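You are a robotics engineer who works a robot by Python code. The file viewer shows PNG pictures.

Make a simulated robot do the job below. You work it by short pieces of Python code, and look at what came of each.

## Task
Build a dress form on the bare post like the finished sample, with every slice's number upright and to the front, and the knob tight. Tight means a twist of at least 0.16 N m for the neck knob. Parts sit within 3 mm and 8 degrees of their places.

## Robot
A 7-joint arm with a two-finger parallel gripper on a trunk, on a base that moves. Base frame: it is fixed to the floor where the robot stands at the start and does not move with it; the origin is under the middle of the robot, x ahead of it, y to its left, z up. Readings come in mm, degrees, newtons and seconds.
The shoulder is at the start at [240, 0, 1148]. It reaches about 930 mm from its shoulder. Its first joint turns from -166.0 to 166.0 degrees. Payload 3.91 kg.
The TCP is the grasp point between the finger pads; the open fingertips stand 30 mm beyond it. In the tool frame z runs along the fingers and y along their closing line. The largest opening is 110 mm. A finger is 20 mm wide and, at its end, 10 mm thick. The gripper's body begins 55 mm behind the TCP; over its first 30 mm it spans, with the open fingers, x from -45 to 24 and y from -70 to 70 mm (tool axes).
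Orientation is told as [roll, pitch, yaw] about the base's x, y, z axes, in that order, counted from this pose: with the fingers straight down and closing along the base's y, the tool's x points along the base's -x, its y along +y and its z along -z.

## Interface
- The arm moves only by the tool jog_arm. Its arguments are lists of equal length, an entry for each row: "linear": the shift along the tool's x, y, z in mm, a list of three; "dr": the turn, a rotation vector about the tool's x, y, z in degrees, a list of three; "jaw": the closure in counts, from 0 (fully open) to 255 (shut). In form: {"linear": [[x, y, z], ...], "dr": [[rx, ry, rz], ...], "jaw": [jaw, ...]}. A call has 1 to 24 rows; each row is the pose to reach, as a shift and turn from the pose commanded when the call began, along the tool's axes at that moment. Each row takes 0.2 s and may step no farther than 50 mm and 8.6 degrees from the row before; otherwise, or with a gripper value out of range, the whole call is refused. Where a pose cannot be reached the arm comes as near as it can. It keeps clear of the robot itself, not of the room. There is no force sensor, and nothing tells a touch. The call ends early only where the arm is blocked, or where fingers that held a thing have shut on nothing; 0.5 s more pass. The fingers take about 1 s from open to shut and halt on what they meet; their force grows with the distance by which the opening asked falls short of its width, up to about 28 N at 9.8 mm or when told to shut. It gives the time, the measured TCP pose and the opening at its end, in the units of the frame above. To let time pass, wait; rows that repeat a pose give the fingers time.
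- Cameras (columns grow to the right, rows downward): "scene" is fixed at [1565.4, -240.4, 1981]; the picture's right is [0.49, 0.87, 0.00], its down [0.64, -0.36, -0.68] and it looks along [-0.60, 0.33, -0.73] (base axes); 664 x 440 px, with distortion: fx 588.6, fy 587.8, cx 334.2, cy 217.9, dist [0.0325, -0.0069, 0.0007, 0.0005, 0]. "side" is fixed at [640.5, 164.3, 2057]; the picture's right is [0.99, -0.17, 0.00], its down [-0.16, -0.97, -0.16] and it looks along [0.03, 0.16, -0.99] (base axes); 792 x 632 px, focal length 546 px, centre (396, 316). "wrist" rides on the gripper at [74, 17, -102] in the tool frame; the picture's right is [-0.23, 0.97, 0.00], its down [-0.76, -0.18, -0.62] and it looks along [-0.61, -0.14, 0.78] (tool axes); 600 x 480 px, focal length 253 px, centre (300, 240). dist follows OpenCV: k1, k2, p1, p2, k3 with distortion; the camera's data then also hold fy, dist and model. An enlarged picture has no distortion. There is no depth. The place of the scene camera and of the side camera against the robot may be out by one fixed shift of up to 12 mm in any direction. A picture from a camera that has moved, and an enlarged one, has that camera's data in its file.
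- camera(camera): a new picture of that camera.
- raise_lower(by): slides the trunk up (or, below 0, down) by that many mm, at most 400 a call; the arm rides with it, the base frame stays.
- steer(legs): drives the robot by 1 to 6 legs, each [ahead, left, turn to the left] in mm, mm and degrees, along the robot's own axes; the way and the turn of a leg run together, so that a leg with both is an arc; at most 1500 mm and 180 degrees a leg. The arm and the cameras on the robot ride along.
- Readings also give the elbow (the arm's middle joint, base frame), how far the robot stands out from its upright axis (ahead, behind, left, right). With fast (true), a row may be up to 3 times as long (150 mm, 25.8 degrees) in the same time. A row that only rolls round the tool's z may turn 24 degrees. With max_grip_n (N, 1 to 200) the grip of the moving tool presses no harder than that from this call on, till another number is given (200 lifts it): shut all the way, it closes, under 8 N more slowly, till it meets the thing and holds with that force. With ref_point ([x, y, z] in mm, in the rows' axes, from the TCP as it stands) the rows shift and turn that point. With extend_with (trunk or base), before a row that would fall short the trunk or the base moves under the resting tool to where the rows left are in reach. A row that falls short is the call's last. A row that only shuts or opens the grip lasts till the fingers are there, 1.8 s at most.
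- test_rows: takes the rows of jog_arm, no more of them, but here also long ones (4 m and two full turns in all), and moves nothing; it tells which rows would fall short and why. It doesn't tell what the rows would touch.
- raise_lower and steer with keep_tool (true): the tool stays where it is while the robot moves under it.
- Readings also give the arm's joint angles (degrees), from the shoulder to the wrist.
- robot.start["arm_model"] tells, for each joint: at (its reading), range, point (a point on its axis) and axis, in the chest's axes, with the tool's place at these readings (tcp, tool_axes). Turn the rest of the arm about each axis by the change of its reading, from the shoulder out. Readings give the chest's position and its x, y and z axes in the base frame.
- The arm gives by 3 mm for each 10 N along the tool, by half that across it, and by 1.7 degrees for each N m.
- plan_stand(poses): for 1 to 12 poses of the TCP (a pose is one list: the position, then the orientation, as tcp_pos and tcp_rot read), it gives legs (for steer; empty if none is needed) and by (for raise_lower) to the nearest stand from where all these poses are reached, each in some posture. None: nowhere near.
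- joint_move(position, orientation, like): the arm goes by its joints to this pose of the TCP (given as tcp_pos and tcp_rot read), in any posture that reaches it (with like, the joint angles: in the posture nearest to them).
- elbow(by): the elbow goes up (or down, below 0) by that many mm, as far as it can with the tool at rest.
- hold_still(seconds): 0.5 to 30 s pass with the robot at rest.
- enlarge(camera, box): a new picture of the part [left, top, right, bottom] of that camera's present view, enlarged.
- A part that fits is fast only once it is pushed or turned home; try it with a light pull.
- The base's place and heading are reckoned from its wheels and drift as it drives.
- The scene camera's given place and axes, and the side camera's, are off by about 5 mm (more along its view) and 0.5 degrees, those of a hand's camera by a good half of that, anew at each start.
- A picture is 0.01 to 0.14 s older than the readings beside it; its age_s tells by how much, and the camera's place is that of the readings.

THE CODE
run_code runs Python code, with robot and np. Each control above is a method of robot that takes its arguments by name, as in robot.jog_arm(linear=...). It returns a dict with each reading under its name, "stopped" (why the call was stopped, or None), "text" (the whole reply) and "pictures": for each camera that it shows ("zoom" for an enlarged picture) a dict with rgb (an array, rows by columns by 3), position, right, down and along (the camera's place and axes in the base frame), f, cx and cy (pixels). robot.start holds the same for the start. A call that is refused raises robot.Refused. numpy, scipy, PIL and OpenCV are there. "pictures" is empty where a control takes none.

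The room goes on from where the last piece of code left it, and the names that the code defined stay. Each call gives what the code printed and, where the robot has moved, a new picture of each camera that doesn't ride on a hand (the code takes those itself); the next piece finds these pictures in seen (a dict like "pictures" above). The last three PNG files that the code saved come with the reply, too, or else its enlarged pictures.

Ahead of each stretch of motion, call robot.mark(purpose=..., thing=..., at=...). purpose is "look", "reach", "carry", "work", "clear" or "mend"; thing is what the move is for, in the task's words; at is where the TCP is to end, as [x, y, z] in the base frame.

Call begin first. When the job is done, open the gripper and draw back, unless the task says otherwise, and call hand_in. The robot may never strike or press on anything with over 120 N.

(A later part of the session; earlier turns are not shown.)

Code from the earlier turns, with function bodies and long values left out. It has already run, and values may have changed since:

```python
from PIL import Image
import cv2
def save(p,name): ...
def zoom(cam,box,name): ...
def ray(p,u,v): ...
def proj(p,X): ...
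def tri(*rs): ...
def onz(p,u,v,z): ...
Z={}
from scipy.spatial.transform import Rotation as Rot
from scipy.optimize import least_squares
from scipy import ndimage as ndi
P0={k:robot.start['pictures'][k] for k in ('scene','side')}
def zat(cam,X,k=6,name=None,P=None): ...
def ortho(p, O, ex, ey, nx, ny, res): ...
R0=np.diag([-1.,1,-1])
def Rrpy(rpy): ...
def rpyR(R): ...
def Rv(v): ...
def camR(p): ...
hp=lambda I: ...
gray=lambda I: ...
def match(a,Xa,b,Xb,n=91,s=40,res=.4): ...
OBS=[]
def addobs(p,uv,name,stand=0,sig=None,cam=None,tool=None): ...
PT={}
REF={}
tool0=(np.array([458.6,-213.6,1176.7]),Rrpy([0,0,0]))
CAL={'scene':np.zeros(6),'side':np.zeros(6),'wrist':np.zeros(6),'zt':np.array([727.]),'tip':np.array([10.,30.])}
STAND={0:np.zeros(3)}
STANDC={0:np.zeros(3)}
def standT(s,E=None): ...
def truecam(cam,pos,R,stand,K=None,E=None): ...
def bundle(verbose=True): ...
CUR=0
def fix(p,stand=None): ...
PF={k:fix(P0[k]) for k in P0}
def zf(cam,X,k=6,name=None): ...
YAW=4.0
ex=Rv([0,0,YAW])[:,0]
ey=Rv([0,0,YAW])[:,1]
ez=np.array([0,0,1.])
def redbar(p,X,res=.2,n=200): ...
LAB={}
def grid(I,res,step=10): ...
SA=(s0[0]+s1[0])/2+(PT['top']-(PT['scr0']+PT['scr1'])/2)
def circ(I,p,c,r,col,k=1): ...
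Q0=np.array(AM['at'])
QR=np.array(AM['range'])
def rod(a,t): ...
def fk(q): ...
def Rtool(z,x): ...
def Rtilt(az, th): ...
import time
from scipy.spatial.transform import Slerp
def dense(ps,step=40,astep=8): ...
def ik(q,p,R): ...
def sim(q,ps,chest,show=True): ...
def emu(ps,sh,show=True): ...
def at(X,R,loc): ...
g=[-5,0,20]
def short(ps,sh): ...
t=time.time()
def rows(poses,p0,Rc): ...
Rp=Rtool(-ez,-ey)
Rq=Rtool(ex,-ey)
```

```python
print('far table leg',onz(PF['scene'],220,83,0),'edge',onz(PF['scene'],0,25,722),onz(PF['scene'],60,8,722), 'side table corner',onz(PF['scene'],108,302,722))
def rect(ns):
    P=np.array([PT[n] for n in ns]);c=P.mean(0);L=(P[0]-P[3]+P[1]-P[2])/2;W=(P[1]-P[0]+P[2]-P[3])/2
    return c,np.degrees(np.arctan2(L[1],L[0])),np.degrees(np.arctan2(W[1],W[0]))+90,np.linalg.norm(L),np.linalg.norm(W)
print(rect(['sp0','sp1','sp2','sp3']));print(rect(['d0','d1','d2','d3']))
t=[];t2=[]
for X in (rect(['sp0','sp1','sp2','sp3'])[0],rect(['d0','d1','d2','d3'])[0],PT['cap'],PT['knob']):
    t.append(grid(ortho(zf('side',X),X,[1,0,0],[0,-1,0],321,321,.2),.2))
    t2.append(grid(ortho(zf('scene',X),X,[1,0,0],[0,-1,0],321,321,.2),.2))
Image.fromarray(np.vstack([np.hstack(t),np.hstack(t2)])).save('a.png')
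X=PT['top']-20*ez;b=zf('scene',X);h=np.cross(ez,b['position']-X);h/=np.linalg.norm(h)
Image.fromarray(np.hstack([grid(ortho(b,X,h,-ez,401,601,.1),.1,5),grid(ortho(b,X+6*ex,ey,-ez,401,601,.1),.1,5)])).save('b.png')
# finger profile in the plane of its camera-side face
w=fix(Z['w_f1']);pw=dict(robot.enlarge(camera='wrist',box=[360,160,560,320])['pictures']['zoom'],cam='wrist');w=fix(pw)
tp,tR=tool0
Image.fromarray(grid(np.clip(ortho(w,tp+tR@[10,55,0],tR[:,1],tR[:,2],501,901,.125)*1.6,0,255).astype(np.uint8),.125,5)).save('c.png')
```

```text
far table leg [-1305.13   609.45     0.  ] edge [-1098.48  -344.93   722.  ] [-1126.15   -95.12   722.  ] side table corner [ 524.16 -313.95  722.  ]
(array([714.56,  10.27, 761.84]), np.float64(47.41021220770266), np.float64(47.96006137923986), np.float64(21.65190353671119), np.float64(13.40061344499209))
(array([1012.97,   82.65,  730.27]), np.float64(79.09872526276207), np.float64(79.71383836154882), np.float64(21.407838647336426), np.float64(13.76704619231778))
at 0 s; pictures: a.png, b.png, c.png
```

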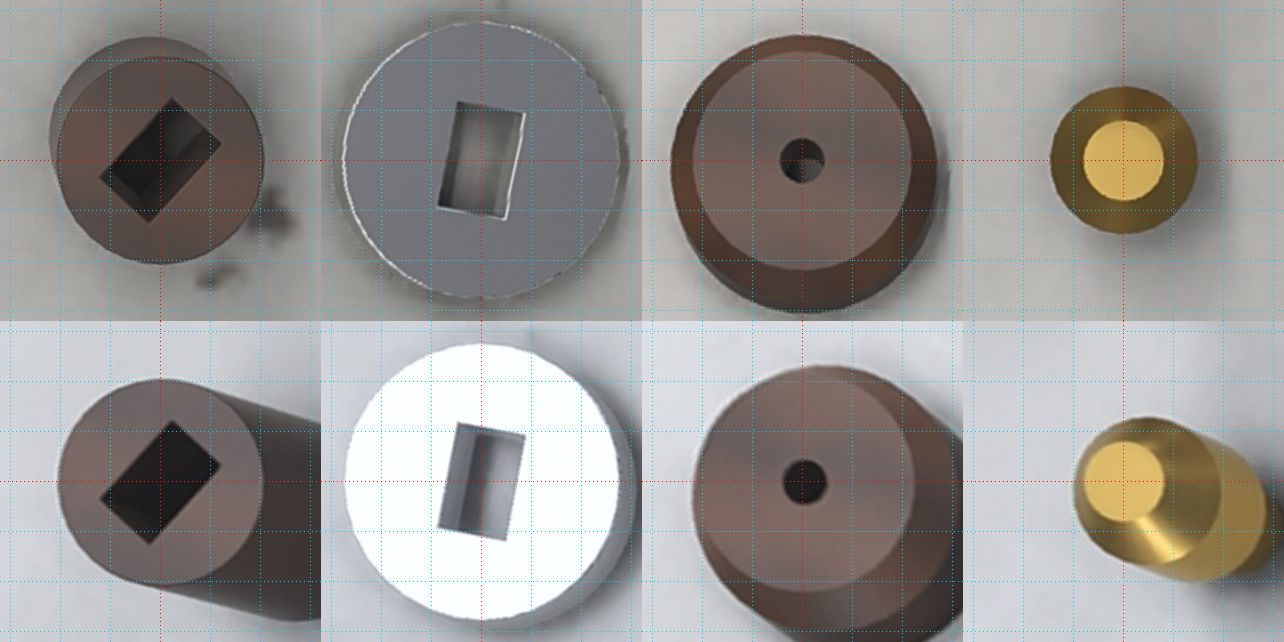

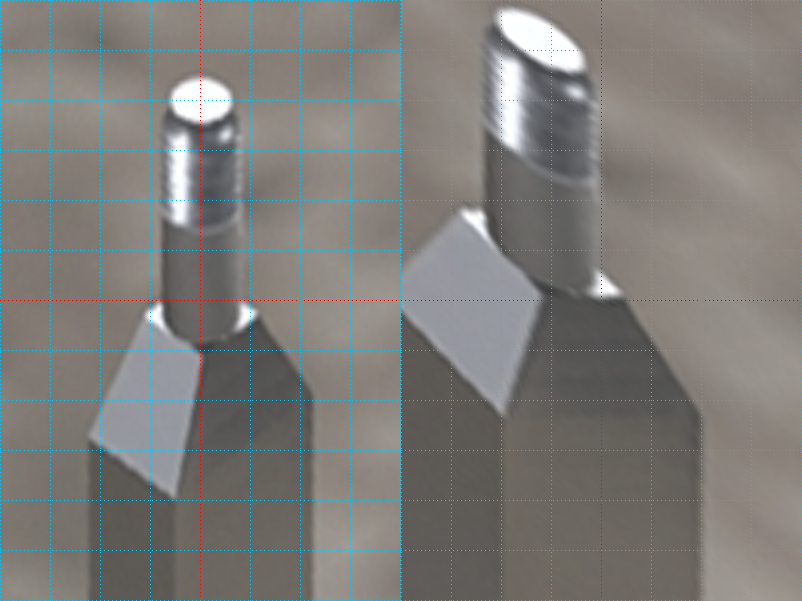

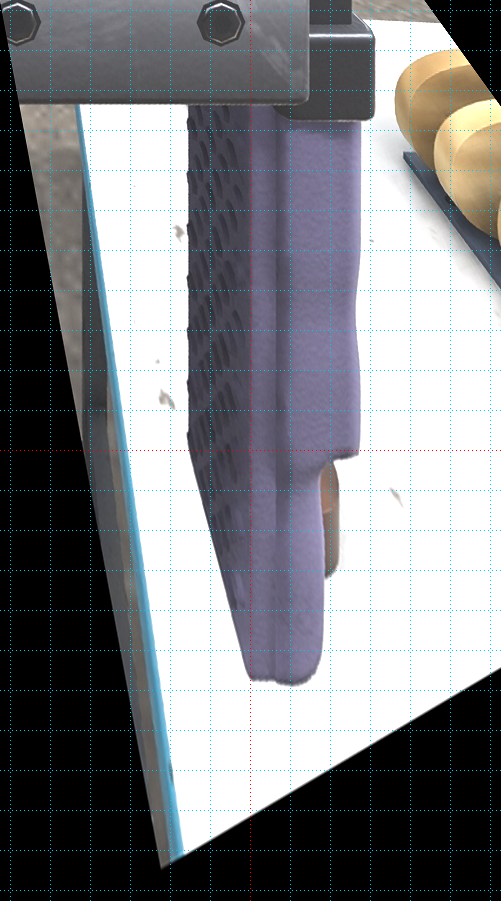

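```python
LOG=[]
HE_R=camR(robot.start['pictures']['wrist']).copy();HE_R=Rrpy([0,0,0]).T@HE_R
# nominal mount: picture's right lies in the tool's xy plane, camera aims at the tool axis
az=np.arctan2(0.2298,0.9733);el=np.arcsin(0.624)
HE_R=np.stack([[-np.sin(az),np.cos(az),0],[-np.cos(el)*np.cos(az),-np.cos(el)*np.sin(az),-np.sin(el)],[-np.sin(el)*np.cos(az),-np.sin(el)*np.sin(az),np.cos(el)]],1)
HE_P=np.array([73.7,17.4,-102.0])
def state(r,show=True):
    global ST,WP
    ST=r;WP=dict(robot.camera(camera='wrist')['pictures']['wrist'],cam='wrist',stand=CUR)
    R=Rrpy(r['tcp_rot']);LOG.append((np.array(r['tcp_pos']),R,np.array(WP['position']),camR(WP),np.array(r['joint angles']),np.array(r['chest position'])))
    if show: print('t',r['t'],'stop',r['stopped'],'tcp',r['tcp_pos'],r['tcp_rot'],'w',r['gripper_width'],'\n  q',r['joint angles'],'elbow',r['elbow'],'chest',r['chest position'],'base',r['robot x, y, heading'],'\n  cam in tool',R.T@(WP['position']-r['tcp_pos']),Rot.from_matrix(R.T@camR(WP)@HE_R.T).as_rotvec(degrees=True))
SPC=rect(['sp0','sp1','sp2','sp3'])[0]
Ra=Rtilt(-22,60)
robot.mark(purpose='reach',thing='spacer',at=at(SPC-16*ez,Ra,[0,0,15])[0].tolist())
r=robot.steer(legs=[[-20,335,0]]);print(r['text'])
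CUR=1;STAND[1]=np.zeros(3);STANDC[1]=np.array([690.,450,0])
state(r)
r=robot.raise_lower(by=-78);state(r)
save(WP,'a.png')
```

```text
t: 3.3
tcp_pos: [439.4, 125.8, 1176.3]
tcp_rot: [0.0, 0.0, 0.0]
gripper_width: 110.0
joint angles: [109.8, 101.7, -53.9, 127.0, 122.7, -109.8, 26.9]
elbow: [129.5, 1.2, 1240.9]
trunk travel left (down, up): [-663.0, 20.0]
robot x, y, heading: [-19.7, 336.5, -0.0]
stands out: [507.0, 340.0, 340.0, 413.0]
chest position: [120.5, 337.3, 1146.8]
chest axes: [[1.0, 0.0, 0.0], [0.0, 1.0, 0.0006], [0.0, -0.0006, 1.0]]
t 3.3 stop None tcp [439.4, 125.8, 1176.3] [0.0, 0.0, 0.0] w 110.0 
  q [109.8, 101.7, -53.9, 127.0, 122.7, -109.8, 26.9] elbow [129.5, 1.2, 1240.9] chest [120.5, 337.3, 1146.8] base [-19.7, 336.5, -0.0] 
  cam in tool [  74.2   16.3 -101.8] [-0.05  0.1  -0.18]
t 4.8 stop None tcp [439.8, 125.7, 1098.6] [0.0, 0.0, 0.0] w 110.0 
  q [109.7, 101.8, -53.8, 126.9, 122.8, -109.8, 26.9] elbow [130.2, 2.0, 1163.3] chest [122.1, 338.9, 1069.8] base [-19.8, 336.9, -0.0] 
  cam in tool [  73.2   17.5 -103.6] [ 0.02  0.05 -0.12]
at 5 s; pictures: scene, side, a.png
```

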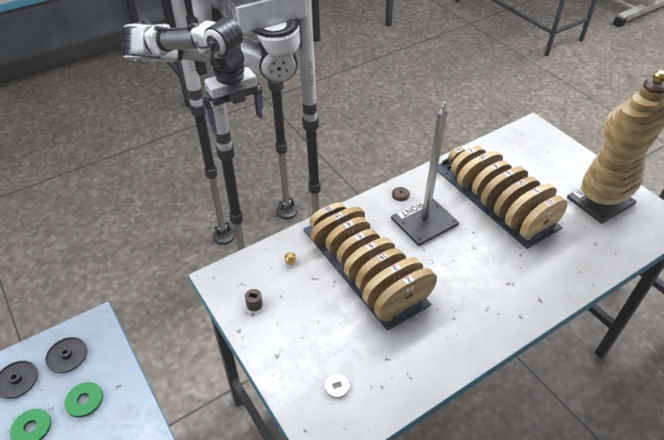

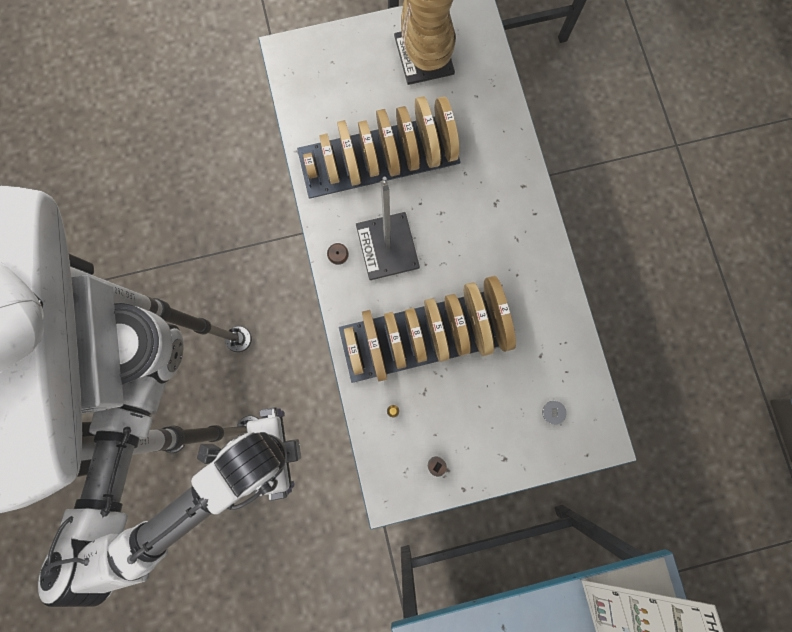

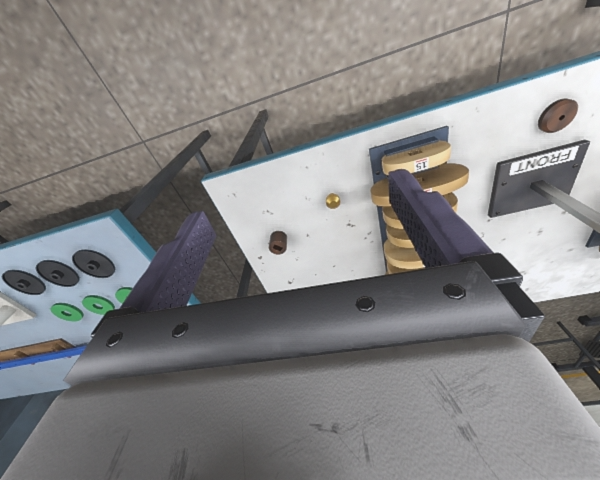

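```python
for l in LOG: print(l[2],rpyR(l[3]@HE_R.T))
# more table marks: find dark blobs in the side view
def freetable(X):
    d=X-PT['top'];u,v=d@ex,d@ey
    if not(-150<u<400 and -660<v<560): return False
    if abs(u+10)<95 and abs(v)<100: return False
    if u<290 and 120<abs(v)<420 and not(v<-350): return False
    if u>90 and v>380: return False
    for c in (SPC,PT['d0'],PT['cap'],PT['knob']):
        if np.linalg.norm((X-c)[:2])<52: return False
    return True
gs=gray(P0['side']['rgb']);h=cv2.GaussianBlur(gs,(0,0),.8)-cv2.GaussianBlur(gs,(0,0),4)
mn=(h==ndi.minimum_filter(h,13))&(h<-7);k=100
for v,u in zip(*np.nonzero(mn)):
    X=onz(PF['side'],u+.5,v+.5,CAL['zt'][0])
    if not freetable(X) or any(np.linalg.norm(X-PT[n])<25 for n in REF): continue
    a=zf('side',X);b=zf('scene',X);mx,Xb=match(a,X,b,X,n=61,s=10)
    if mx>.85:
        n='t%d'%k;k+=1;REF[n]=(a,proj(a,X));PT[n]=X;addobs(a,proj(a,X),n);addobs(b,proj(b,Xb),n)
print(k-100)
for n in ['cap','scr0','scr1','scr2','scr3']+['L%d'%i for i in range(1,17)]:
    a=zf('side',PT[n]);REF[n]=(a,proj(a,PT[n]))
for i,dv in enumerate((-35,0,35)):
    X=np.r_[PT['top'][:2],736.8]-52*ex+dv*ey;a=zf('side',X);b=zf('scene',X);mx,Xb=match(a,X,b,X,n=51,s=10);n='front%d'%i;print(mx)
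    REF[n]=(a,proj(a,X));PT[n]=X;addobs(a,proj(a,X),n)
    if mx>.9: addobs(b,proj(b,Xb),n)
for n in ('t10','t11','t12','t13','t15','t16'): REF.pop(n);PT.pop(n)
GONE=set()
def wristobs(s=40,thr=.85,add=True):
    W=fix(WP);out=[]
    for n,(a,uv) in REF.items():
        if n in GONE: continue
        X=PT[n];d=X-W['position']
        if d@W['along']<50 or -d[2]/np.linalg.norm(d)<.4: continue
        u,v=proj(W,X)
        if not(8<u<592 and 8<v<330-u*.12): continue
        dist=np.linalg.norm(d);k=min(6,max(2,dist/45))
        w=fix(zat('wrist',X,k=k,P=W));A=fix(a);Xa=onz(A,*uv,X[2]);o=7*ex if n[0]=='L' else 0*ex
        mx,Xw=match(A,Xa+o,w,X+o,n=45 if n[0]=='L' else 31 if n[:3] in('scr','cap') else 61,s=s)
        if mx>thr:
            out.append((n,mx,Xw-o-X))
            if add: addobs(w,proj(w,Xw-o),n,stand=CUR,sig=8e-4)
    print(len(out),' '.join('%s(%.1f,%.1f)'%(n,d[0],d[1]) for n,m,d in out));return out
wristobs();t=time.time();bundle();print(time.time()-t)
def nopic(): Image.new('RGB',(8,8)).save('a.png')
nopic()
```

```text
[ 365.2  142.1 1278.1] [0.05 0.1  0.18]
[ 366.6  143.2 1202.2] [-0.02  0.05  0.12]
37
0.9808098673820496
0.9673609137535095
0.6880891919136047
23 t0(1.4,3.7) t1(1.5,3.7) t2(1.5,3.8) t3(1.5,4.0) t9(1.4,4.0) t105(1.5,4.6) t109(1.3,4.2) t121(1.4,3.9) t122(1.4,4.0) t124(1.4,3.9) t125(1.4,3.7) t126(1.4,3.9) t127(1.5,3.9) t132(1.5,4.0) t133(-12.6,3.2) t134(1.5,4.0) t135(1.5,3.8) t136(4.3,4.0) cap(0.7,3.0) L15(1.2,3.3) front0(0.9,3.5) front1(0.9,3.5) front2(0.9,3.5)
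scene [ -0.41   5.56 -13.72   0.01   0.06  -0.21] +- [4.66 2.84 3.65 0.02 0.03 0.15]
side [  0.93   1.12 -15.87  -0.09  -0.15  -0.32] +- [1.47 1.69 3.89 0.03 0.03 0.15]
wrist [ 3.13 -2.83 -1.73  0.1   0.14 -0.08] +- [0.28 0.86 1.08 0.07 0.08 0.1 ]
zt [722.04] +- [2.53]
tip [ 9.74 29.41] +- [0.19 1.32]
stand 1 [-0.98 -3.92 -0.13] [0.97 1.32 0.14]
rms 1.326136556631532 [('side', 't130', array([ 7.9, -1.1])), ('side', 't131', array([ 8.7, -1.3])), ('scene', 't131', array([-2.9, -3.3])), ('side', 't133', array([-16.3,   3.1])), ('wrist', 't133', array([ 7.6, 12. ])), ('wrist', 't136', array([-1.9, -3.7]))]
top [ 690.79  552.04 1139.31] [2.21 3.22 1.57]
6.081678628921509
at 5 s; pictures: a.png
```

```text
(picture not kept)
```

```python
def drop(*ns):
    for n in ns: REF.pop(n,None);PT.pop(n,None)
    OBS[:]=[o for o in OBS if o['name'] not in ns]
drop('t130','t131','t133','t136')
def bundle(verbose=True,cut=6):
    from collections import Counter
    cnt=Counter(o['name'] for o in OBS)
    names=[n for n in PT if cnt[n]>=2];ob=[o for o in OBS if o['name'][0]=='F' or o['name'] in names]
    st=sorted(STAND);ni={n:i for i,n in enumerate(names)};vk={};vi=[]
    for o in ob:
        key=(tuple(o['pos']) if o['tool'] is None else None) if o['cam']=='wrist' else (None if o['tool'] is None else tuple(o['tool'][0]))
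        vi.append(0 if key is None else vk.setdefault(key,len(vk)+1))
    vi=np.array(vi);nv=len(vk);ns=len(st)-1
    ci=np.array([['scene','side','wrist'].index(o['cam']) for o in ob]);si=np.array([st.index(o['stand']) for o in ob]);w=ci==2
    pos=np.array([o['pos'] for o in ob]);R=np.array([o['R'] for o in ob]);xy=np.array([o['xy'] for o in ob]);sg=np.array([o['sig'] for o in ob])
    tl=np.array([o['tool'] is not None for o in ob]);isF=np.array([o['name'][0]=='F' for o in ob]);pi=np.array([ni.get(o['name'],0) for o in ob])
    tp=np.array([o['tool'][0] for o in ob if o['tool'] is not None]);tR=np.array([o['tool'][1] for o in ob if o['tool'] is not None])
    Fs=np.array([[int(o['name'][1]+'1'),int(o['name'][2]+'1')*o['tool'][2]/2,1] for o in ob if o['name'][0]=='F'])
    for j,i in enumerate(np.nonzero(tl)[0]):
        if w[i]: pos[i]=tp[j]+tR[j]@HE_P;R[i]=tR[j]@HE_R
    tab=np.array([n[0]=='t' and n!='top' for n in names]);SC=np.array([STANDC[s] for s in st])
    x0=np.concatenate([CAL[k] for k in CAL]+[STAND[s] for s in st[1:]]+[np.zeros(6*nv)]+[PT[n] for n in names])
    mv=lambda A,b:np.einsum('nij,nj->ni',A,b)
    def un(x): return x[:18].reshape(3,6),x[18],x[19:21],np.vstack([np.zeros(3),x[21:21+3*ns].reshape(-1,3)]),np.vstack([np.zeros(6),x[21+3*ns:21+3*ns+6*nv].reshape(-1,6)]),x[21+3*ns+6*nv:].reshape(-1,3)
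    def f(x):
        K,zt,tip,E,V,Q=un(x);RC=Rv(K[:,3:]);RV=Rv(V[:,3:])[vi];Rs=Rv(E*[0,0,1]);ts=(SC-mv(Rs,SC)+E*[1,1,0])[si];Rs=Rs[si]
        p=np.where(w[:,None],mv(Rs,pos+V[vi,:3]+R@K[2,:3])+ts,pos+K[ci,:3]);Rr=np.where(w[:,None,None],Rs@RV@R@RC[2],RC[ci]@R)
        X=Q[pi];X[isF]=Fs*[tip[0],1,tip[1]];X[tl]=mv(Rs[tl],tp+V[vi[tl],:3]+mv(RV[tl]@tR,X[tl]))+ts[tl]
        v=np.einsum('ni,nij->nj',X-p,Rr);a,b,c=K
        return np.concatenate([((v[:,:2]/v[:,2:]-xy)/sg[:,None]).ravel(),(a[:3]+b[:3])/14,(a[:3]-b[:3])/6,a[3:]/.35,b[3:]/.35,c[:3]/2.2,c[3:]/.2,(tip-[10,30])/[.7,1],(E[1:]/[15,15,1.5]).ravel(),(V[1:]/[.7,.7,.7,.08,.08,.08]).ravel(),(Q[tab,2]-zt)/.05,(Q[ni['sh0']]-Q[ni['ft0']])[:2]/.1,(Q[ni['sh1']]-Q[ni['ft1']])[:2]/.1])
    s=least_squares(f,x0,loss='soft_l1',f_scale=2,x_scale='jac',max_nfev=40);K,zt,tip,E,V,Q=un(s.x)
    CAL.update(scene=K[0],side=K[1],wrist=K[2],zt=np.array([zt]),tip=tip);STAND.update(dict(zip(st,E)));PT.update(dict(zip(names,Q)))
    rr=f(s.x)[:2*len(ob)].reshape(-1,2);bad=[id(o) for o,r in zip(ob,rr) if abs(r).max()>cut and o['cam']=='wrist' and o['tool'] is None];OBS[:]=[o for o in OBS if id(o) not in bad]
    if verbose:
        Ks,zs,ts_,Es,Vs,Qs=un(np.sqrt(np.diag(np.linalg.pinv(s.jac.T@s.jac))))
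        if verbose is True:
            for k in range(3): print(K[k],'+-',Ks[k])
        print('zt %.2f %.2f'%(zt,zs),'tip',tip,'stand',E[-1],Es[-1],'view',V[-1],'top',Q[ni['top']],Qs[ni['top']])
        print('rms %.2f'%np.sqrt((rr**2).mean()),[(o['cam'],o['name'],r.round(1)) for o,r in zip(ob,rr) if abs(r).max()>3.5])
bundle()
def toR(p,R): Rs,ts=standT(CUR);return Rs.T@(np.array(p,float)-ts),Rs.T@R
def toW(p,R): Rs,ts=standT(CUR);return Rs@np.array(p,float)+ts,Rs@R
def meas():
    l=LOG[-1];R2=l[3]@HE_R.T;R=Rot.from_matrix([l[1],R2]).mean().as_matrix();return (l[0]+l[2]-R@HE_P)/2,R
CMD=[np.array([439.7,125.4,1098.7]),Rrpy([0,0.03,0.07])];JAW=0
def jw(w): return float(np.clip((110-w)/110*255,0,255))
def path(wps,win=.4):
    # wps: (p,R,jaw,speed mm/s[,deg/s]) in the world frame; returns rows every 0.2 s with rounded corners
    p,R=toW(*CMD);T=[0];Pp=[p];Rr=[R];Jj=[JAW]
    for w in wps:
        d=np.linalg.norm(np.array(w[0])-Pp[-1]);a=np.degrees(Rot.from_matrix(Rr[-1].T@w[1]).magnitude())
        T.append(T[-1]+max(d/w[3],a/(w[4] if len(w)>4 else 41),.02));Pp.append(np.array(w[0],float));Rr.append(w[1]);Jj.append(Jj[-1] if w[2] is None else w[2])
    n=int(np.ceil((T[-1]+win)/.2-1e-6));T=np.array(T)*(n*.2-win)/T[-1];Pp=np.array(Pp);sl=Slerp(T,Rot.from_matrix(Rr));out=[]
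    for k in range(1,n+1):
        ts=np.clip(k*.2-np.linspace(0,win,21),0,T[-1])
        out.append((np.array([np.interp(ts,T,Pp[:,i]).mean() for i in range(3)]),sl(ts).mean().as_matrix(),np.interp(k*.2,T,Jj)))
    return out
def test(ps):
    idx=np.unique(np.round(np.linspace(len(ps)-1,0,min(24,len(ps)))).astype(int))
    return robot.test_rows(**rows([toR(*ps[i][:2])+(ps[i][2],) for i in idx],*CMD))['text']
def run(ps,check=True,show=True,**kw):
    global JAW
    if check:
        t=test(ps)
        if not t.startswith('every'): raise RuntimeError(t)
    for i in range(0,len(ps),24):
        c=[toR(p,R)+(j,) for p,R,j in ps[i:i+24]]
        r=robot.jog_arm(**rows(c,*CMD),**kw);CMD[:]=c[-1][:2];JAW=c[-1][2]
        if r['stopped']: state(r);print(r['text']);raise RuntimeError(r['stopped'])
    state(r,show);m=meas();ERR.append((m[0]-CMD[0],Rot.from_matrix(m[1]@CMD[1].T).as_rotvec(degrees=True)))
    print('  rows',len(ps),'meas-cmd',*ERR[-1],'w',r['gripper_width'])
    extra=[k for k in r if k not in robot.start]
    if extra: print({k:r[k] for k in extra})
    return r
ERR=[]
def mark(purpose,thing,p): robot.mark(purpose=purpose,thing=thing,at=[round(float(x),1) for x in toR(p,R0)[0]])
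SPC=rect(['sp0','sp1','sp2','sp3'])[0]
pg,_=at(SPC-16*ez,Ra,[0,0,15]);pre=pg-55*Ra[:,2]+25*ez
p0,Rn=toW(*CMD);v=Rot.from_matrix(Rn.T@Ra).as_rotvec(degrees=True);print(Rn@v,pg,pre)
for fr in (.2,.3,.4,.5,.6):
    p=p0+(pre-p0)*fr;R=Rn@Rv(v*fr);c=p+R@HE_P;d=(np.r_[SA[:2],750]-c);dc=(R@HE_R).T@d
    print(fr,p,c,300+253*dc[0]/dc[2],240+253*dc[1]/dc[2],np.degrees(np.arcsin(d[2]/np.linalg.norm(d))),c+d*(800-c[1])/d[1],c+d*(552-c[1])/d[1])
```

```text
[  0.57   6.39 -13.76   0.01   0.08  -0.16] +- [4.84 3.11 3.65 0.02 0.03 0.16]
[  0.9    1.38 -15.63  -0.08  -0.14  -0.27] +- [1.73 1.89 3.92 0.03 0.03 0.16]
[ 2.71 -2.61 -1.37  0.15  0.15 -0.08] +- [0.33 0.66 0.83 0.1  0.1  0.11]
zt 721.42 2.46 tip [ 9.72 29.71] stand [-1.42 -3.19 -0.09] [1.88 1.91 0.18] view [-0.   -0.01  0.09 -0.01  0.   -0.  ] top [ 690.34  552.68 1138.98] [2.42 3.42 1.39]
rms 0.24 []
[-80.08  15.58 138.8 ] [702.01  14.92 752.52] [657.84  32.76 805.02]
0.2 [ 481.77  104.65 1039.96] [ 407.05  114.5  1142.23] 708.1412725803021 464.59231182425697 -20.479642914227206 [748.04 800.   856.28] [624.67 552.   959.73]
0.3 [ 503.78   95.67 1010.59] [ 429.91  101.85 1113.77] 626.9621126142939 569.6449177588051 -19.08027512468798 [755.83 800.   847.26] [640.06 552.   941.93]
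0.4 [525.79  86.68 981.23] [ 453.65   89.67 1085.75] 522.3536048547078 654.960034759328 -17.68504609205651 [763.6  800.   838.64] [655.38 552.   924.92]
0.5 [547.79  77.69 951.86] [ 478.11   78.22 1058.08] 397.6634104907182 718.5868460545685 -16.292471500417133 [771.29 800.   830.38] [670.55 552.   908.62]
0.6 [569.8   68.71 922.49] [ 503.12   67.69 1030.61] 253.96743175364068 759.1879694990968 -14.898053362554924 [778.85 800.   822.43] [685.47 552.   892.93]
at 5 s; pictures: none, as the robot has not moved
```

```python
for yw in (15,20,25,30):
  for fr in (.15,.25):
    p=p0+(pre-p0)*fr;R=Rv([0,0,yw])@Rn;c=p+R@HE_P;d=(np.r_[SA[:2],745]-c);dc=(R@HE_R).T@d
    print(yw,fr,p,round(300+253*dc[0]/dc[2]),round(240+253*dc[1]/dc[2]),c+d*(800-c[1])/d[1],c+d*(552-c[1])/d[1])
```

```text
15 0.15 [ 470.76  109.15 1054.65] 670 296 [745.84 800.   855.66] [620.35 552.   963.38]
15 0.25 [ 492.77  100.16 1025.28] 697 299 [752.91 800.   846.8 ] [634.3  552.   945.89]
20 0.15 [ 470.76  109.15 1054.65] 628 314 [746.86 800.   854.9 ] [622.35 552.   961.87]
20 0.25 [ 492.77  100.16 1025.28] 651 319 [753.88 800.   846.11] [636.19 552.   944.52]
25 0.15 [ 470.76  109.15 1054.65] 591 330 [748.01 800.   854.16] [624.62 552.   960.4 ]
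25 0.25 [ 492.77  100.16 1025.28] 610 336 [754.96 800.   845.43] [638.34 552.   943.18]
30 0.15 [ 470.76  109.15 1054.65] 556 343 [749.27 800.   853.43] [627.11 552.   958.98]
30 0.25 [ 492.77  100.16 1025.28] 573 349 [756.17 800.   844.77] [640.73 552.   941.88]
at 5 s; pictures: none, as the robot has not moved
```

```python
mark('reach','spacer',pg)
run(path([(p0+(pre-p0)*.15,Rv([0,0,28])@Rn,jw(100),200)],win=.2))
w=zf('wrist',np.r_[SA[:2],770],k=8)
Image.fromarray(cv2.resize(w['rgb'],None,fx=1.6,fy=1.6,interpolation=cv2.INTER_CUBIC)).save('b.png');save(WP,'a.png')
w=zf('wrist',np.r_[SA[:2],950],k=3,name='c.png')
wristobs(s=20);bundle()
```

```text
t 6.3 stop None tcp [472.8, 113.5, 1053.4] [0.1, 0.2, 27.9] w 100.0 
  q [109.3, 105.5, -64.8, 126.1, 117.8, -100.2, -5.1] elbow [137.7, 4.4, 1182.7] chest [122.2, 338.9, 1069.3] base [-19.8, 336.9, -0.0] 
  cam in tool [  73.05   15.47 -103.32] [ 0.03 -0.08 -0.17]
  rows 5 meas-cmd [ 0.82  0.88 -0.56] [ 0.02  0.16 -0.09] w 100.0
{"joints allow a turn about the tool's z of": [30.0, -170.0]}
13 t0(0.7,0.1) t1(0.8,0.2) t2(0.8,0.3) t121(0.8,0.2) t122(0.8,0.2) t124(0.8,0.3) t125(0.8,0.1) t126(0.8,0.3) t135(0.9,0.3) cap(0.5,-0.6) L6(0.6,-0.1) L14(0.6,-0.1) front2(0.5,-0.3)
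[  1.2    6.37 -13.34   0.01   0.07  -0.16] +- [4.71 3.08 3.57 0.02 0.03 0.16]
[  0.88   1.66 -15.16  -0.08  -0.14  -0.27] +- [1.69 1.84 3.83 0.03 0.03 0.16]
[ 2.69 -2.57 -1.38  0.17  0.16 -0.09] +- [0.31 0.64 0.83 0.08 0.1  0.1 ]
zt 720.89 2.32 tip [ 9.72 29.72] stand [-1.89 -3.06 -0.12] [1.74 1.68 0.17] view [-0.28 -0.08  0.26  0.01  0.02 -0.01] top [ 690.35  553.28 1138.78] [2.38 3.31 1.32]
rms 0.23 []
at 6 s; pictures: scene, side, b.png, a.png, c.png
```

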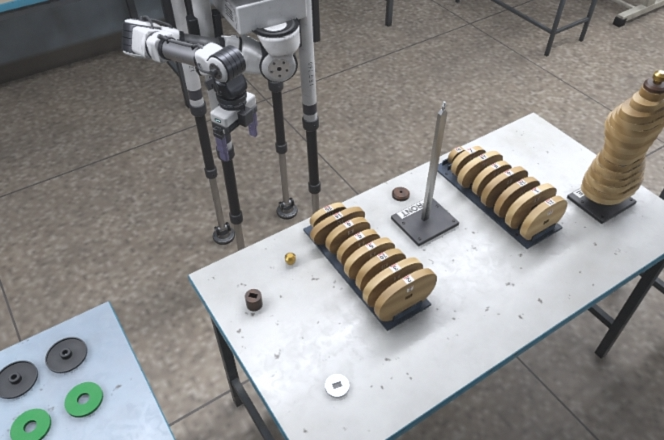

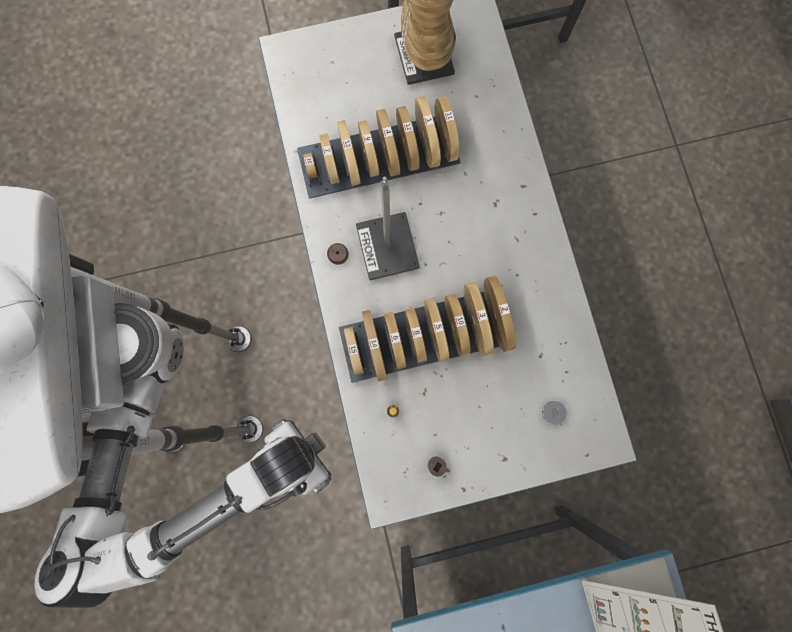

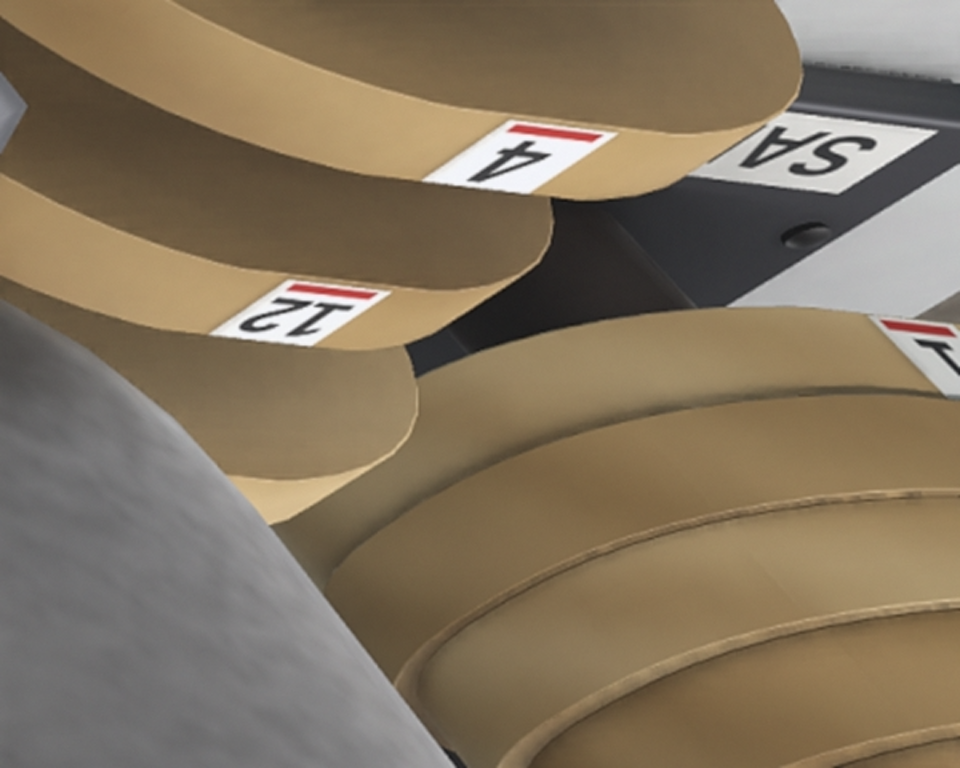

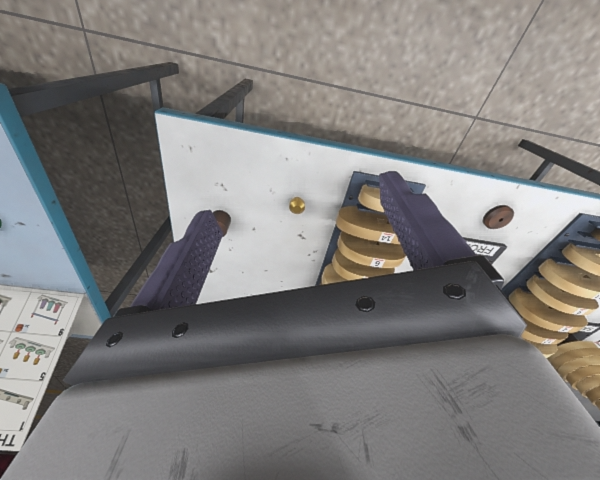

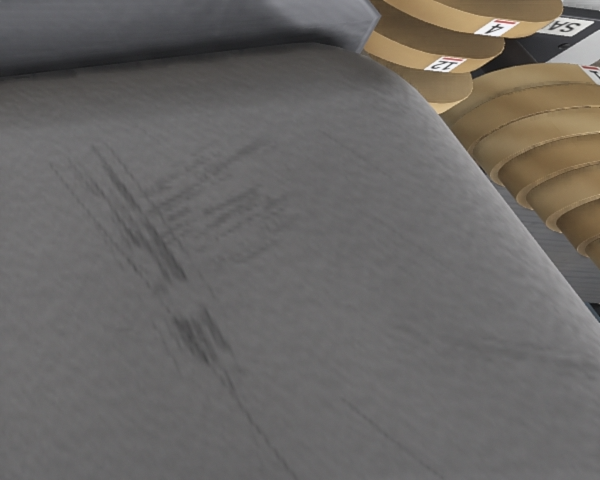

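```python
a,b=fix(Z['s_samp']),fix(Z['c_samp'])
s0=tri(ray(a,383.5,401.5),ray(b,477/2,579/2));s1=tri(ray(a,542,365.5),ray(b,711/2,758/2))
SA=(s0[0]+s1[0])/2+(PT['top']-(PT['scr0']+PT['scr1'])/2)
zp=CAL['zt'][0]+14
w=zf('wrist',np.r_[SA[:2],750],k=12)
I=cv2.resize(np.clip((w['rgb']/255.)**.55*255,0,255).astype(np.uint8),None,fx=1.6,fy=1.6,interpolation=cv2.INTER_CUBIC)
circ(I,w,[*SA[:2],zp],21,(0,255,0),1.6);circ(I,w,[*SA[:2],zp+8],28,(255,0,0),1.6);circ(I,w,[*SA[:2],zp+40],28,(0,0,255),1.6)
Image.fromarray(I[::-1,::-1]).save('a.png')
```

```text
at 6 s; pictures: a.png
```

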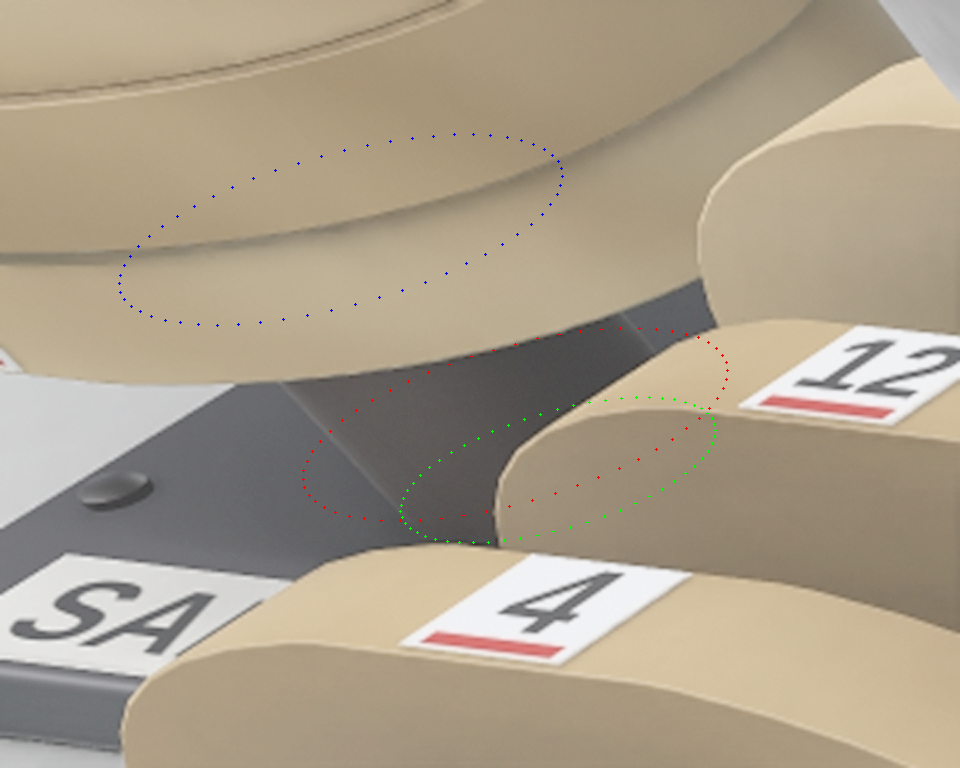

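```python
SPC=rect(['sp0','sp1','sp2','sp3'])[0]
pg,_=at(SPC-18*ez,Ra,[0,0,15]);pre=pg-50*Ra[:,2]+20*ez
ps=path([(pre,Ra,jw(70),220)]);print(len(ps))
run(ps)
wristobs(s=20);bundle()
save(WP,'a.png');pm,Rm=toW(*meas())
Z['a']=zf('side',pm+15*Rm[:,2],name='b.png');Z['b']=zf('scene',pm+15*Rm[:,2],name='c.png')
for x in (1,-1):
  for y in (1,-1):
    X=pm+Rm@[x*9.7,y*35,29.7];print(x,y,proj(Z['a'],X),proj(Z['b'],X))
```

```text
19
t 10.5 stop None tcp [664.0, 34.6, 793.1] [0.0, 60.1, 158.0] w 69.9 
  q [95.1, 95.9, -123.0, 123.0, -1.1, -44.5, -75.3] elbow [218.4, -23.5, 1083.8] chest [122.3, 338.9, 1069.4] base [-19.8, 336.9, -0.0] 
  cam in tool [  75.16   18.1  -102.59] [-0.03  0.03 -0.12]
  rows 19 meas-cmd [-0.65 -0.17 -1.13] [-0.1  -0.08 -0.1 ] w 69.9
{"joints allow a turn about the tool's z of": [360.0, -140.0]}
9 t3(-1.8,-2.5) t121(-2.2,-3.9) t122(-1.9,-3.3) t123(-2.5,-3.3) t124(-1.9,-2.9) t126(-1.3,-2.5) t127(-1.1,-2.5) t129(-1.8,-2.4) t132(-1.3,-2.2)
[  3.53   4.31 -11.93   0.01   0.07  -0.26] +- [2.93 2.88 2.18 0.02 0.03 0.15]
[  1.96   2.05 -13.63  -0.08  -0.14  -0.37] +- [1.53 1.36 2.28 0.03 0.03 0.15]
[ 2.91 -2.66 -1.34  0.16  0.05  0.02] +- [0.26 0.51 0.7  0.07 0.07 0.08]
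zt 719.71 1.26 tip [ 9.71 29.83] stand [-1.68 -1.74 -0.05] [1.7  1.22 0.16] view [ 0.15  0.58  0.21  0.06 -0.    0.02] top [ 692.22  554.33 1138.44] [2.08 2.01 1.03]
rms 0.24 []
1 1 [423.74 421.06] [249.48 262.03]
1 -1 [461.39 232.59] [417.94 244.97]
-1 1 [396.34 409.33] [253.86 267.84]
-1 -1 [433.72 223.54] [420.17 250.98]
at 10 s; pictures: scene, side, a.png, b.png, c.png
```

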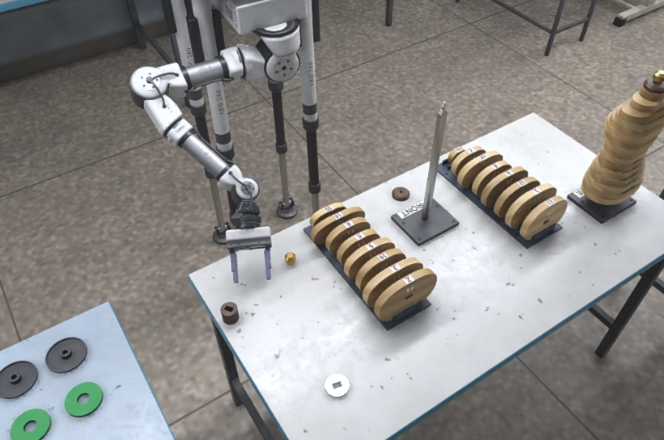

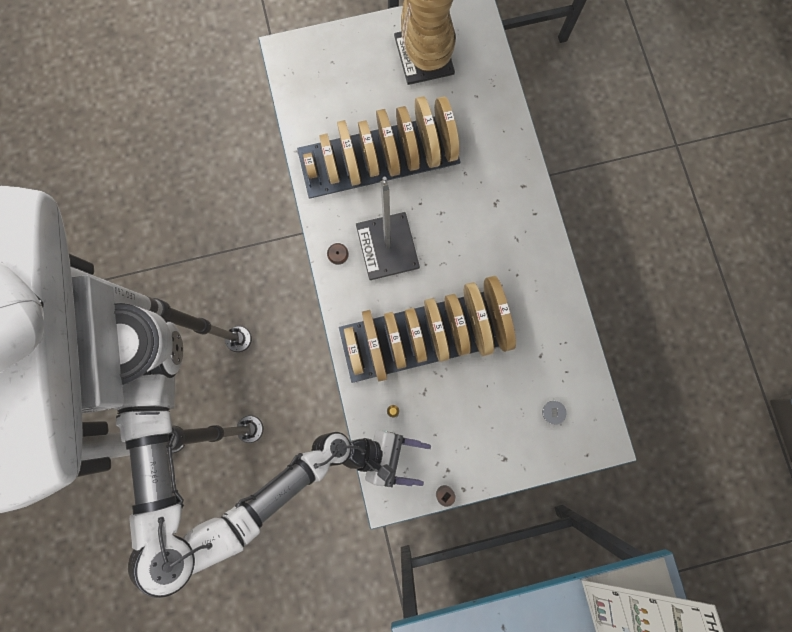

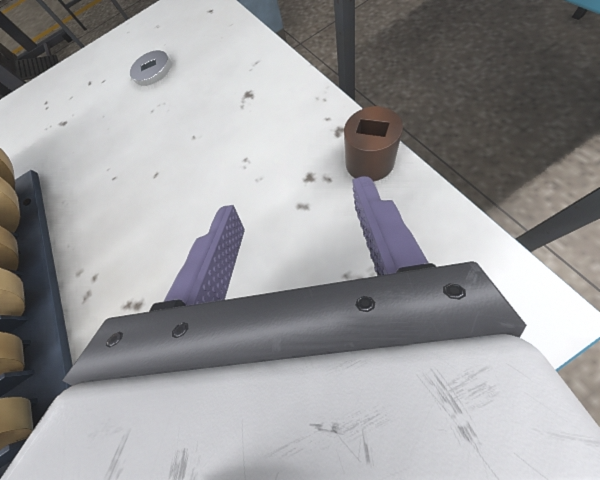

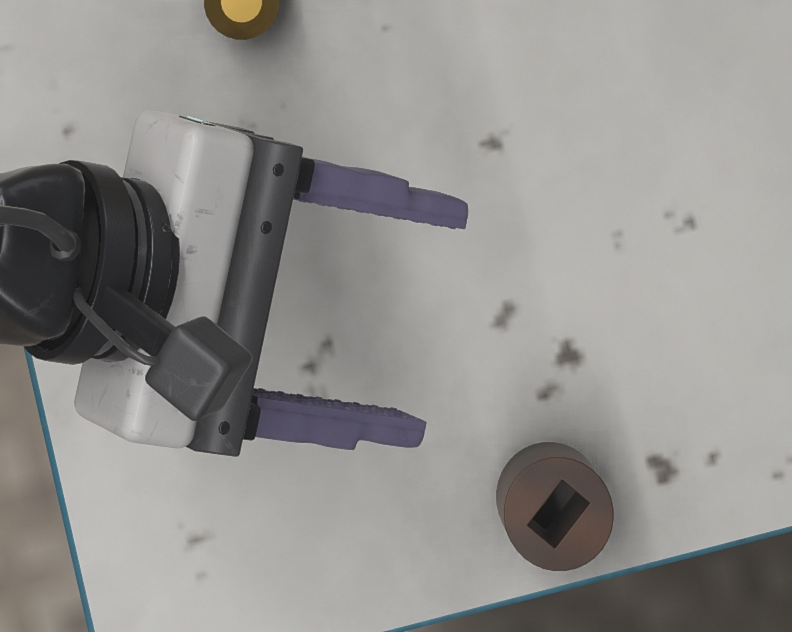

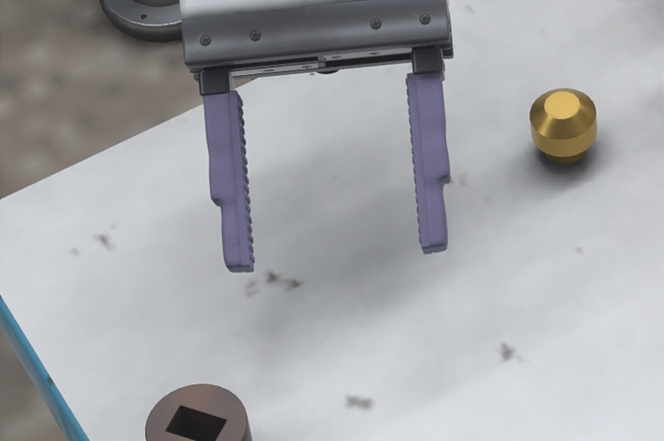

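```python
print('lowest fingertip on path',min((p+R@[x*10,y*(55*(1-j/255)+10),30])[2] for p,R,j in ps for x in(1,-1) for y in(1,-1)),'spacer top',SPC[2])
a,b=Z['a'],Z['b'];tl=meas()+(70,)
addobs(a,(426,422.5),'F++',CUR,4e-4,tool=tl);addobs(a,(465,229),'F+-',CUR,6e-4,tool=tl)
for n,ua,ub,uw in (('g0',(278,169.5),(425.5,19),(114,339.5)),('g1',(265.5,227.5),(375.5,24),(180,330)),('g3',(223.5,427.5),(205,40.5),(454.5,291)),('g2',None,(255,35.5),(365.5,303.5))):
    if ua: addobs(a,ua,n,CUR,2e-4,tool=tl)
    addobs(b,ub,n,CUR,2e-4,tool=tl);addobs(WP,uw,n,CUR,4e-3,tool=tl);PT[n]=np.array([22.,{'g0':-47,'g1':-26,'g2':26,'g3':47}[n],-63])
bundle();print([PT['g%d'%i] for i in range(4)])
GONE|={'t125','t126','t135'}-{'x'}
X=onz(fix(a),558,514,CAL['zt'][0]+40);print(X)
def show3(X,e1=[1,0,0],e2=[0,-1,0],cams=('side','scene','wrist'),res=.15,n=401,step=5):
    return np.hstack([grid(np.clip((ortho(zf(c,X,k=6 if c!='wrist' else 2.5),X,e1,e2,n,n,res)/255.)**.75*255,0,255).astype(np.uint8),res,step) for c in cams])
Image.fromarray(show3(X)).save('a.png')
```

```text
lowest fingertip on path 771.3534157952904 spacer top 760.5136698331348
[  2.99   4.42 -12.54   0.01   0.08  -0.25] +- [2.58 2.86 1.91 0.02 0.03 0.15]
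[  1.86   1.85 -14.18  -0.08  -0.13  -0.37] +- [1.51 1.26 1.98 0.03 0.03 0.15]
[ 2.91 -2.61 -1.51  0.18  0.05  0.02] +- [0.24 0.47 0.67 0.07 0.06 0.08]
zt 719.71 1.02 tip [ 9.78 29.99] stand [-1.71 -1.66 -0.04] [1.7  1.11 0.16] view [-0.04  0.19  0.69 -0.01 -0.02  0.  ] top [ 691.99  554.06 1138.28] [2.05 1.74 0.97]
rms 0.27 []
[array([ 22.78, -46.17, -62.63]), array([ 22.74, -25.32, -62.66]), array([ 22.86,  24.94, -62.66]), array([ 22.57,  45.58, -62.61])]
[721.81 -57.64 759.71]
at 10 s; pictures: a.png
```

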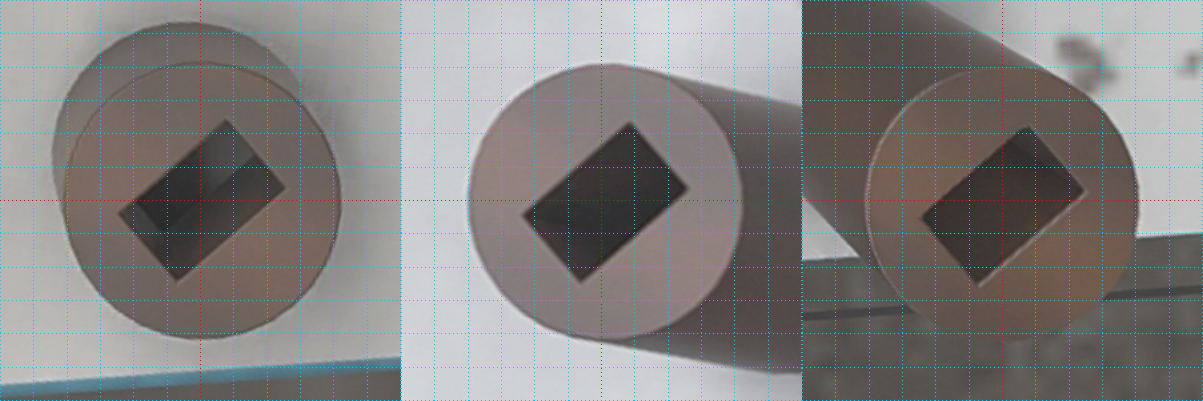

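```python
WID={1:170,2:176,3:170,4:160,5:146,6:134,7:126,8:128,9:136,10:144,11:152,12:155,13:162,14:170,15:114,16:60}
def frame():
    global ex,ey,YAW,ZT,TOP,TH
    d=(PT['L2']-PT['L15'])+(PT['L11']-PT['L16']);YAW=np.degrees(np.arctan2(d[1],d[0]));ex=Rv([0,0,YAW])[:,0];ey=Rv([0,0,YAW])[:,1];ZT=CAL['zt'][0];TOP=PT['top'].copy();TH=20.93
frame();print(YAW,ZT,TOP)
def boxpts(x,y,z,s=6):
    g=np.stack(np.meshgrid(*[np.linspace(a,b,max(2,int(np.ceil(abs(b-a)/s))+1)) for a,b in(x,y,z)],indexing='ij'),-1)
    m=np.ones(g.shape[:3],bool);m[1:-1,1:-1,1:-1]=False;return g[m]
def cylpts(r,z0,z1,s=8):
    t=np.linspace(0,2*np.pi,int(6.3*r/s)+4);return np.array([[r*np.cos(a),r*np.sin(a),z] for a in t for z in np.linspace(z0,z1,int(abs(z1-z0)/s)+2)])
BODY={'body':np.vstack([boxpts((-24,24),(-58,58),(-112,-55)),boxpts((-45,-24),(-20,20),(-100,-58))]),'cam':boxpts((62,104),(-2,38),(-132,-92)),'wrist':np.vstack([cylpts(40,-112,-160),cylpts(52,-160,-250)])}
def handpts(j):
    w=55*(1-j/255);f=np.vstack([boxpts((-10,10),(w,w+10),(0,30),4),boxpts((-10,10),(w,w+15),(-55,0),5)])
    return dict(BODY,fing=np.vstack([f,f*[1,-1,1]]))
def comb(a,b): return np.where((a>0)&(b>0),np.hypot(a,b),np.maximum(a,b))
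def sdcyl(X,c,r,z0,z1): return comb(np.hypot(X[:,0]-c[0],X[:,1]-c[1])-r,abs(X[:,2]-(z0+z1)/2)-(z1-z0)/2)
def sdbox(X,c,h):
    q=abs((X-c)@np.stack([ex,ey,ez],1))-h;return np.linalg.norm(np.maximum(q,0),axis=1)+np.minimum(q.max(1),0)
def sdoval(u,v,a,b):
    k=((abs(u)/a)**2.4+(abs(v)/b)**2.4)**(1/2.4)+1e-9;g=np.hypot((abs(u)/a/k)**1.4/a,(abs(v)/b/k)**1.4/b)+1e-9;return (k-1)/g
INRACK=set(range(1,17));LOOSE={'spacer':(np.array([722.1,-57.8]),21,40),'disc':(rect(['d0','d1','d2','d3'])[0],28,8),'cap':(PT['cap'],27,15),'knob':(PT['knob'],15,30)}
FRONT={1:56,2:58.3,3:56.5,4:54,5:51,6:47,7:45,8:47,9:52,10:60,11:68.3,12:60,13:48,14:38,15:30,16:28};STACK=[]
def dep(n): return PT['L%d'%n][2]-ZT-8
def zslice(n): return ZT+14+48+TH*(n-.5)
def obst(X):
    d=X-TOP;o={'table':sdbox(X,np.r_[TOP[:2],ZT-20]+125*ex,[320,680,20]),'post':sdbox(X,np.r_[TOP[:2],ZT+193],[6,10,197]),'stud':sdcyl(X,TOP,4,ZT,TOP[2]),'plate':sdbox(X,np.r_[TOP[:2],ZT+7]-7*ex,[66,76,8]),'sample':sdcyl(X,SA,90,ZT,1165)}
    for s in(1,-1): o['rack%d'%s]=sdbox(X,np.r_[TOP[:2],ZT+13]+35*ex+240*s*ey,[200,62,14])
    for n in INRACK:
        e=X-PT['L%d'%n]-7*ex;o['s%d'%n]=comb(sdoval(e@ey,e[:,2]+dep(n)/2,WID[n]/2,dep(n)/2),abs(e@ex)-10.5)
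    for n,(c,r,h) in LOOSE.items(): o[n]=sdcyl(X,c,r,ZT,ZT+h)
    for n in STACK:
        if n=='spacer': o[n]=sdcyl(X,TOP,21,ZT,ZT+54)
        elif n=='disc': o[n]=sdcyl(X,TOP,28,ZT+54,ZT+62)
        elif n=='cap': o[n]=sdcyl(X,TOP,27,zslice(16.5),zslice(16.5)+15)
        else: o['k%d'%n]=comb(sdoval(d@ey,d@ex+FRONT[n]-dep(n)/2,WID[n]/2,dep(n)/2),abs(X[:,2]-zslice(n))-TH/2)
    return o
def clear(ps,held=None,lim=25,start=None):
    best={};prev=start or toW(*CMD)+(JAW,)
    for i,cur in enumerate(ps):
        for p,R in dense([prev[:2],cur[:2]],12,3):
            H=handpts(cur[2])
            if held is not None: H['held']=held
            for k,L in H.items():
                for n,d in obst(L@R.T+p).items():
                    m=d.min()
                    if m<best.get((k,n),(lim,))[0]: best[(k,n)]=(m,i)
        prev=cur
    print('  clear:',', '.join('%s-%s %.0f@%d'%(k+v) for k,v in sorted(best.items(),key=lambda kv:kv[1])[:12]));return best
Ra=Rtilt(-32,60);SPC=np.array([722.1,-57.8,ZT+40]);gs_=np.array([0,0,13.])
pg,_=at(SPC-17*ez,Ra,gs_);pre=pg-52*Ra[:,2]+8*ez
ps=path([(pre,Ra,jw(66),130),(pg,Ra,jw(62),90)])
b=clear(ps)
assert min(v[0] for v in b.values())>4
mark('reach','spacer',pg);run(ps)
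Image.fromarray(show3(SPC)).save('a.png')
```

```text
3.9917281649950445 719.7057342950063 [ 691.99  554.06 1138.28]
  clear: fing-table 6@7, fing-spacer 10@6, body-table 20@7
t 12.5 stop None tcp [714.3, -51.4, 747.8] [-0.4, 60.0, 147.3] w 61.0 
  q [87.5, 89.5, -123.2, 103.2, 2.0, -43.1, -73.5] elbow [265.6, -15.9, 1049.0] chest [122.2, 338.9, 1069.4] base [-19.8, 336.9, -0.0] 
  cam in tool [  74.42   16.86 -104.42] [ 0.08  0.01 -0.25]
  rows 8 meas-cmd [-0.92 -0.58 -0.5 ] [ 0.09 -0.06 -0.29] w 61.0
{"joints allow a turn about the tool's z of": [360.0, -130.0]}
at 13 s; pictures: scene, side, a.png
```

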